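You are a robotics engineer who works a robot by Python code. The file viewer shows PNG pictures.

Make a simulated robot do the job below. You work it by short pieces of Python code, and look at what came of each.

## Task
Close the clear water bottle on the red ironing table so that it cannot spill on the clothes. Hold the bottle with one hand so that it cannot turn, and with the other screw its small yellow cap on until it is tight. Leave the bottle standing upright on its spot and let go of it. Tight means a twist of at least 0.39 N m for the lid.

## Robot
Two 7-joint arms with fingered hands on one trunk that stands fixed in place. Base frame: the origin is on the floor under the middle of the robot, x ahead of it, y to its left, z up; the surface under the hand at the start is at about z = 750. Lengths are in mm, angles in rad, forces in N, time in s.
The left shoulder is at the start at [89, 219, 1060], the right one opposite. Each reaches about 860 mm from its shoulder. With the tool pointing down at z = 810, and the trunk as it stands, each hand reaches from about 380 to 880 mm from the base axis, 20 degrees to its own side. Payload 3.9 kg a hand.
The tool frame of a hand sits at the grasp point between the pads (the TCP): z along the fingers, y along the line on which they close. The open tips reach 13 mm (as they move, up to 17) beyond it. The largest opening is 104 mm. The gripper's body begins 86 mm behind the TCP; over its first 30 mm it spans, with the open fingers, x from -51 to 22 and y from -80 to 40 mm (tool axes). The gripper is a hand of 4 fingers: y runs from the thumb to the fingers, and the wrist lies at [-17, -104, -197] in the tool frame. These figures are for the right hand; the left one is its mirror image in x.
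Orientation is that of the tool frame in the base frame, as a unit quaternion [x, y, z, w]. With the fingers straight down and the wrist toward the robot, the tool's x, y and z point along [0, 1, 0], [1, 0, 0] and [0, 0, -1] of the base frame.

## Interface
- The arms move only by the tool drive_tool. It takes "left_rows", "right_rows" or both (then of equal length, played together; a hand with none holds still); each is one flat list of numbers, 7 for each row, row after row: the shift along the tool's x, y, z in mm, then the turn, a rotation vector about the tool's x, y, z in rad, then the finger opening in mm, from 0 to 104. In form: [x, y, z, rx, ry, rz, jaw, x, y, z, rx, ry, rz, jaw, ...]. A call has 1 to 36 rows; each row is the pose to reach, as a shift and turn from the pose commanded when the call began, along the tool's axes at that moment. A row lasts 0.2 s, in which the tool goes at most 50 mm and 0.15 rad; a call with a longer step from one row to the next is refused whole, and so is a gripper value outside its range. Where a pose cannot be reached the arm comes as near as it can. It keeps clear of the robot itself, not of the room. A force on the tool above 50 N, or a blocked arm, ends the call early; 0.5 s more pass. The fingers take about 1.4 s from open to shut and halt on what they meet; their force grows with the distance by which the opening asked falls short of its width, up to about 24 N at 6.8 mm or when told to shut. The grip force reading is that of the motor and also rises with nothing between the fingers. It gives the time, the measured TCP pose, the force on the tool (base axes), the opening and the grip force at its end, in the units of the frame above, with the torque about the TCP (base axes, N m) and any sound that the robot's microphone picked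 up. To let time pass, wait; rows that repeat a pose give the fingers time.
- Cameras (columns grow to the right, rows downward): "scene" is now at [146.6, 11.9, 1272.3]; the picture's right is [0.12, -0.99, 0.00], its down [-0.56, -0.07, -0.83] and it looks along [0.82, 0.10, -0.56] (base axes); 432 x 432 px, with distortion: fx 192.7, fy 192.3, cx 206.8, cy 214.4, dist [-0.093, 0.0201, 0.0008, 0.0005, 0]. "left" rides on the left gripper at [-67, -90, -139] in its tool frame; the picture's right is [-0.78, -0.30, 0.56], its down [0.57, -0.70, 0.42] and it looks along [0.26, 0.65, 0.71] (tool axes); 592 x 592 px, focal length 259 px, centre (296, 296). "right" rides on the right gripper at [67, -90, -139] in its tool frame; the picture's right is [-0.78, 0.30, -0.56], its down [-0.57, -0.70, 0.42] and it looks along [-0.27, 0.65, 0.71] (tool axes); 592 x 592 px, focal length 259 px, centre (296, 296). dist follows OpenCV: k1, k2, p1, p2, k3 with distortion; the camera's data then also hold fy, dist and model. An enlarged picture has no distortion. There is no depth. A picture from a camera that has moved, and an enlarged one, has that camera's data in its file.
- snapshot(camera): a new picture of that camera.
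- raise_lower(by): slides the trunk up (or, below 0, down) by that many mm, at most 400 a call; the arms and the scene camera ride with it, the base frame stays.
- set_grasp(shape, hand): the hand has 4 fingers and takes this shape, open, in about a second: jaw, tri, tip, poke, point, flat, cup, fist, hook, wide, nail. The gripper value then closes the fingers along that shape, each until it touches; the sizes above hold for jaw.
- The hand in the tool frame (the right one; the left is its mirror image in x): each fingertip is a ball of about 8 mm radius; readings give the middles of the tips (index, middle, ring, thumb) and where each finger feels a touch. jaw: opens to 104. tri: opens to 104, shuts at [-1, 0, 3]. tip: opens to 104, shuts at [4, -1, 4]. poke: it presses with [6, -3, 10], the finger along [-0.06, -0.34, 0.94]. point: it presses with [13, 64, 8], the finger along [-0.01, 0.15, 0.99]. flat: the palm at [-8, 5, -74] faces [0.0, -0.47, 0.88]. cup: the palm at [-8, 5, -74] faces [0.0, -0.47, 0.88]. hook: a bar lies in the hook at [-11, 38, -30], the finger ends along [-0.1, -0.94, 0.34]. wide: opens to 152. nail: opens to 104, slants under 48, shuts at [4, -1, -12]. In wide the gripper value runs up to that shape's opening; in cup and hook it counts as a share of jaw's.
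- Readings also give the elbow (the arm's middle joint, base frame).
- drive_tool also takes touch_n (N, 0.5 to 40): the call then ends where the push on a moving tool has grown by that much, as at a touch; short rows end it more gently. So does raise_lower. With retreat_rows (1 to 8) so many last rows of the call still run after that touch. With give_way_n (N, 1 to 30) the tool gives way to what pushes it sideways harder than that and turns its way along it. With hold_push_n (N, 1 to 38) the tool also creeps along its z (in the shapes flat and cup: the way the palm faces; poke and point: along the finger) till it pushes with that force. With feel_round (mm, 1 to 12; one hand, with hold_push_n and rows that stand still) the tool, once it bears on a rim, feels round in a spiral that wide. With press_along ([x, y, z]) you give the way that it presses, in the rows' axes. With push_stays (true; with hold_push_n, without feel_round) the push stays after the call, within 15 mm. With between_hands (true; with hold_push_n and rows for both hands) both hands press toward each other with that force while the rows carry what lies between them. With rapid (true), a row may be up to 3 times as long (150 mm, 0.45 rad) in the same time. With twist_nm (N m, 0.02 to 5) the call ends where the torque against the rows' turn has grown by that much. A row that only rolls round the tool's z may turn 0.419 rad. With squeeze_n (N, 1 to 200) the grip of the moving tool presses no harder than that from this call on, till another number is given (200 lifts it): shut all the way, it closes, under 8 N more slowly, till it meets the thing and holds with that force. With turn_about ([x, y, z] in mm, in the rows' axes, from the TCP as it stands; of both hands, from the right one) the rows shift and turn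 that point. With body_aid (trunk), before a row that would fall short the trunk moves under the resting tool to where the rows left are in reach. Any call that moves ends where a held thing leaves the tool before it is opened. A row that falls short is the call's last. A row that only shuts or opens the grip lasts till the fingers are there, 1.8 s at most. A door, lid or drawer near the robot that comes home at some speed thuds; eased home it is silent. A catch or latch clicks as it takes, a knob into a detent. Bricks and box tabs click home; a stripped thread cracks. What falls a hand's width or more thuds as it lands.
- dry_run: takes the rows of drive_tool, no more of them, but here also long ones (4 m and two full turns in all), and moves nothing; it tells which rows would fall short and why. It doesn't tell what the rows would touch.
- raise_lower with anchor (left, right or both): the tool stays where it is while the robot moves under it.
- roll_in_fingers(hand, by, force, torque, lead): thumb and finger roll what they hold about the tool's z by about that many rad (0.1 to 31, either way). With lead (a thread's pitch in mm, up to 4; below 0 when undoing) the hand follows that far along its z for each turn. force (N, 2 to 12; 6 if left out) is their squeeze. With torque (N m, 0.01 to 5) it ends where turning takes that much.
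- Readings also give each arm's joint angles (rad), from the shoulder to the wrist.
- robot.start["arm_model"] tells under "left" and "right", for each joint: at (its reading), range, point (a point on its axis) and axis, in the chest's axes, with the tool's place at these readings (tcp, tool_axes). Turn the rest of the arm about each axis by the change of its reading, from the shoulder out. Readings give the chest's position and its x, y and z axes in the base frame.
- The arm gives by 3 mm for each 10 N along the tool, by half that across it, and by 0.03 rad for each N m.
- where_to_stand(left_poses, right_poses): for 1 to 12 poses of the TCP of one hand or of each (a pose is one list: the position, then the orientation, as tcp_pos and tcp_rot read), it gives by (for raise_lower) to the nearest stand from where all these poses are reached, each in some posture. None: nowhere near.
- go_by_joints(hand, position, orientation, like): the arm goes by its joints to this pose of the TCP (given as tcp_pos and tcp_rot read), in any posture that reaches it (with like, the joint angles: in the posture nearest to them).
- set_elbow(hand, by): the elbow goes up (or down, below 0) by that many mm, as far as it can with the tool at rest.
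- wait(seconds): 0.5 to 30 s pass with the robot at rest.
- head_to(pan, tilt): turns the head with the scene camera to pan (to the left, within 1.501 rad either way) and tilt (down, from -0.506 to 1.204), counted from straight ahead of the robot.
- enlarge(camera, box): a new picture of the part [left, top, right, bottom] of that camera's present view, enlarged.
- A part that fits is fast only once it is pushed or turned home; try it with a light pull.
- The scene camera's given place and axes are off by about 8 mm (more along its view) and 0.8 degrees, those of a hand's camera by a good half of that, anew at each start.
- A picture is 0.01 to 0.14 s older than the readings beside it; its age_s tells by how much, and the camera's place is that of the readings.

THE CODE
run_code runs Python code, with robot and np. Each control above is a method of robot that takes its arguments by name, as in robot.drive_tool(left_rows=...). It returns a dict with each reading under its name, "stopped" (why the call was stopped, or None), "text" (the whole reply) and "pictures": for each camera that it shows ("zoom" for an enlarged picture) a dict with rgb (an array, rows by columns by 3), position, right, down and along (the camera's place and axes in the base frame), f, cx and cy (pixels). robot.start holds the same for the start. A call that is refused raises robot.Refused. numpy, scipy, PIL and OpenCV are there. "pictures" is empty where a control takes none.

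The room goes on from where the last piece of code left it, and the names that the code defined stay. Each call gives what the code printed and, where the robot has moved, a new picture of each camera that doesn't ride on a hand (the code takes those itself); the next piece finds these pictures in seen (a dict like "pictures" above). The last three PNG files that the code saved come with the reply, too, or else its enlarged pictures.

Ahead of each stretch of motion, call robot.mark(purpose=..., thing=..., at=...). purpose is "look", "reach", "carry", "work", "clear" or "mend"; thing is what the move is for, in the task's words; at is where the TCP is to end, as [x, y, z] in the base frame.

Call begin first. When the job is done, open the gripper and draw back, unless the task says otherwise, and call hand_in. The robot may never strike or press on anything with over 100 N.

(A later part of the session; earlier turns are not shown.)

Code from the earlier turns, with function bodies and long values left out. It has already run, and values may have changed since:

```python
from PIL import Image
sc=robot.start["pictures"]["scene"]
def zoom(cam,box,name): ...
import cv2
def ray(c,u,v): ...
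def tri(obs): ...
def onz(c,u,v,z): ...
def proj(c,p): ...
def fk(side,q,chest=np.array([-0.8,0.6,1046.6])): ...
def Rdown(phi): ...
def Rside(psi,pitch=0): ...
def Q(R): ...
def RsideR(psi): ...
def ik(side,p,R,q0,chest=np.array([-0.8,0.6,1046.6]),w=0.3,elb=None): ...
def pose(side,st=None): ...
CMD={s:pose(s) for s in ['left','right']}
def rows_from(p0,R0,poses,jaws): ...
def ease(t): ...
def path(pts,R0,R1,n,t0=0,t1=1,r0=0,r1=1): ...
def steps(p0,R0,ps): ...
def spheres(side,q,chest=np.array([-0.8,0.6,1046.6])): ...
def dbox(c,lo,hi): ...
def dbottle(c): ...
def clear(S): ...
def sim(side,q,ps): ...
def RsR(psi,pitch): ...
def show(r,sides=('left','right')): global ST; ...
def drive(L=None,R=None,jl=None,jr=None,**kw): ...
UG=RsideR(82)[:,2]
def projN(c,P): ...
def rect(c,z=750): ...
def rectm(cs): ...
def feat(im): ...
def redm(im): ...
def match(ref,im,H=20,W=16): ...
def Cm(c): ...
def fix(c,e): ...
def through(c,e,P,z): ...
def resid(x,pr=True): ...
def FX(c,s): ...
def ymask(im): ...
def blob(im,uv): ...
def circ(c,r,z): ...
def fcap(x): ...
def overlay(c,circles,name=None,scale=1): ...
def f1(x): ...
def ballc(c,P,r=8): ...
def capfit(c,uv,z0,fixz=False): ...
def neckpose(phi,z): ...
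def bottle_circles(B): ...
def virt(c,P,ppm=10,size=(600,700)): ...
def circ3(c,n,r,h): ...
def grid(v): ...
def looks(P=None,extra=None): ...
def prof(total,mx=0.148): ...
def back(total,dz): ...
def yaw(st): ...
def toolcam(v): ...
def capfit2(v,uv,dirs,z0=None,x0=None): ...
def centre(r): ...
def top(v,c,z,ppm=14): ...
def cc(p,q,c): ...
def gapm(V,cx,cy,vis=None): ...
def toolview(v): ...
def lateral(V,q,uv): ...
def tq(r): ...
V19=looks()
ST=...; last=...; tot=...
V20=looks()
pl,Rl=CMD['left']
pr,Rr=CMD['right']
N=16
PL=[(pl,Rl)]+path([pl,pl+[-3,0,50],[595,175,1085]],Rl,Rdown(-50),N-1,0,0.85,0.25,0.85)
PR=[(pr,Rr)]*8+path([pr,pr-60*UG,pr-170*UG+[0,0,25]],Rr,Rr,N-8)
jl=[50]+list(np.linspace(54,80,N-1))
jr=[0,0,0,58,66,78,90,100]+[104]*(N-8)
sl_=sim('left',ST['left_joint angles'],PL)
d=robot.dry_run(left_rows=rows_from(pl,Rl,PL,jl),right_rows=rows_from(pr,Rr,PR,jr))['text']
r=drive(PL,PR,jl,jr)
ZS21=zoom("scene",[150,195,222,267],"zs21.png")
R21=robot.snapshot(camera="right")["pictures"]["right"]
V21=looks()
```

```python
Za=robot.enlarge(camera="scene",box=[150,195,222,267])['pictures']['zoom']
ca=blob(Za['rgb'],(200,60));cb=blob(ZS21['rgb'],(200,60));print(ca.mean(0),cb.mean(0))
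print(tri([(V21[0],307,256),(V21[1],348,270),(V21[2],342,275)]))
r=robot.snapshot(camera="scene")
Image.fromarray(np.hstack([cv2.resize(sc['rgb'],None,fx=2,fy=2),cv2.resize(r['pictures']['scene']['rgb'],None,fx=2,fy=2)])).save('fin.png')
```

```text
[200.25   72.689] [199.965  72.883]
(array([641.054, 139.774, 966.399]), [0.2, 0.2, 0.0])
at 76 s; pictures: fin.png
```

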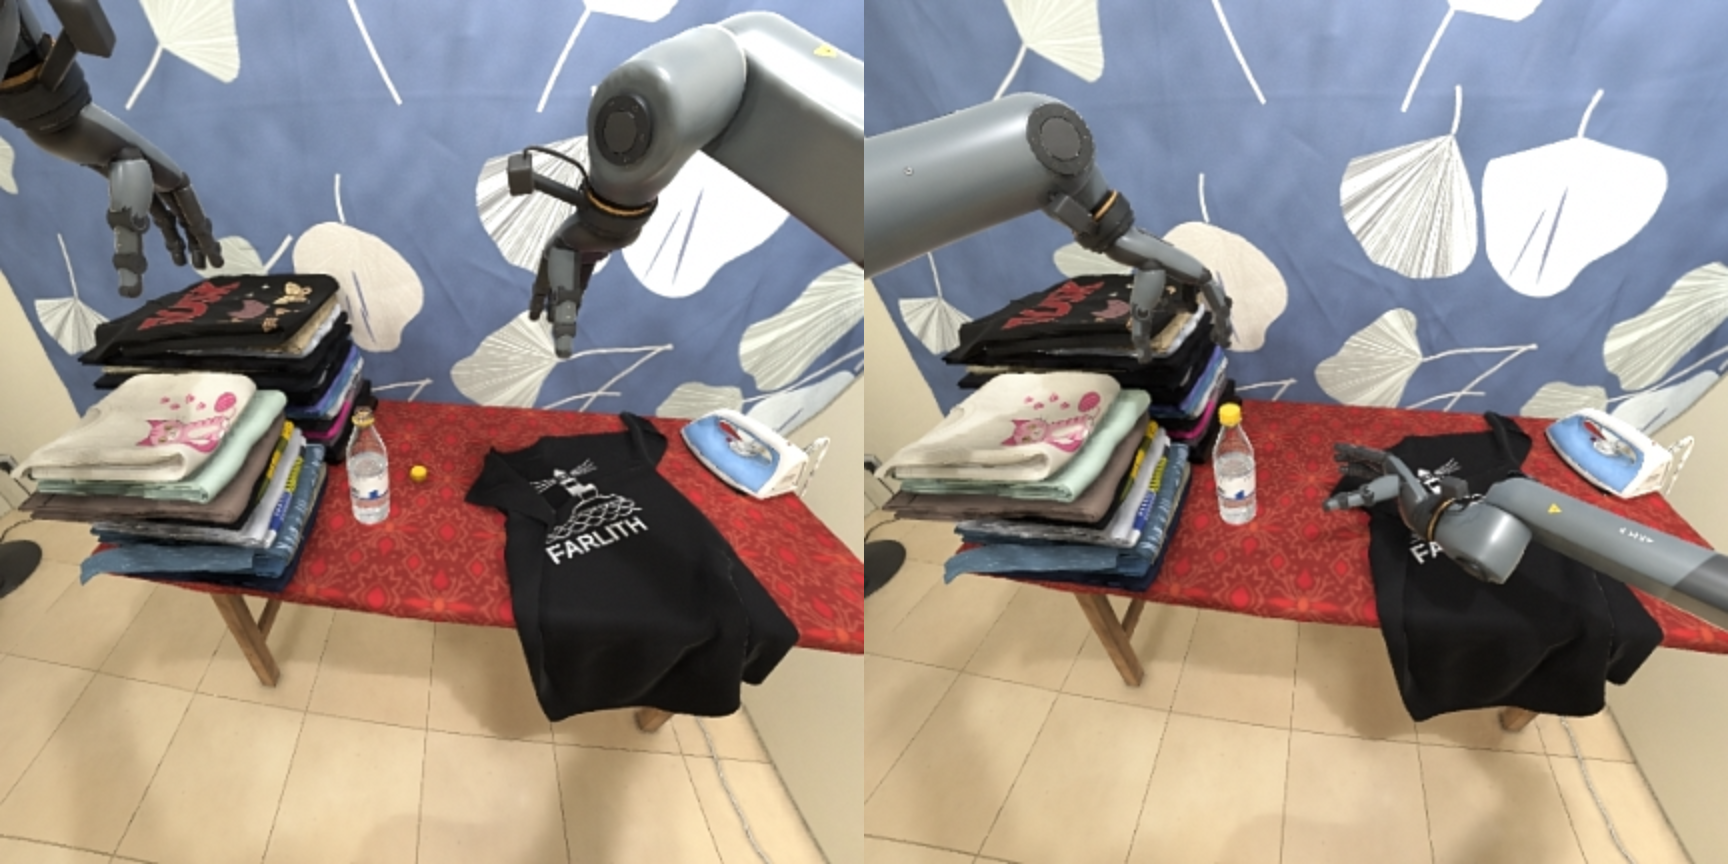

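Request:
hand_in()

```text
Handed in.
```

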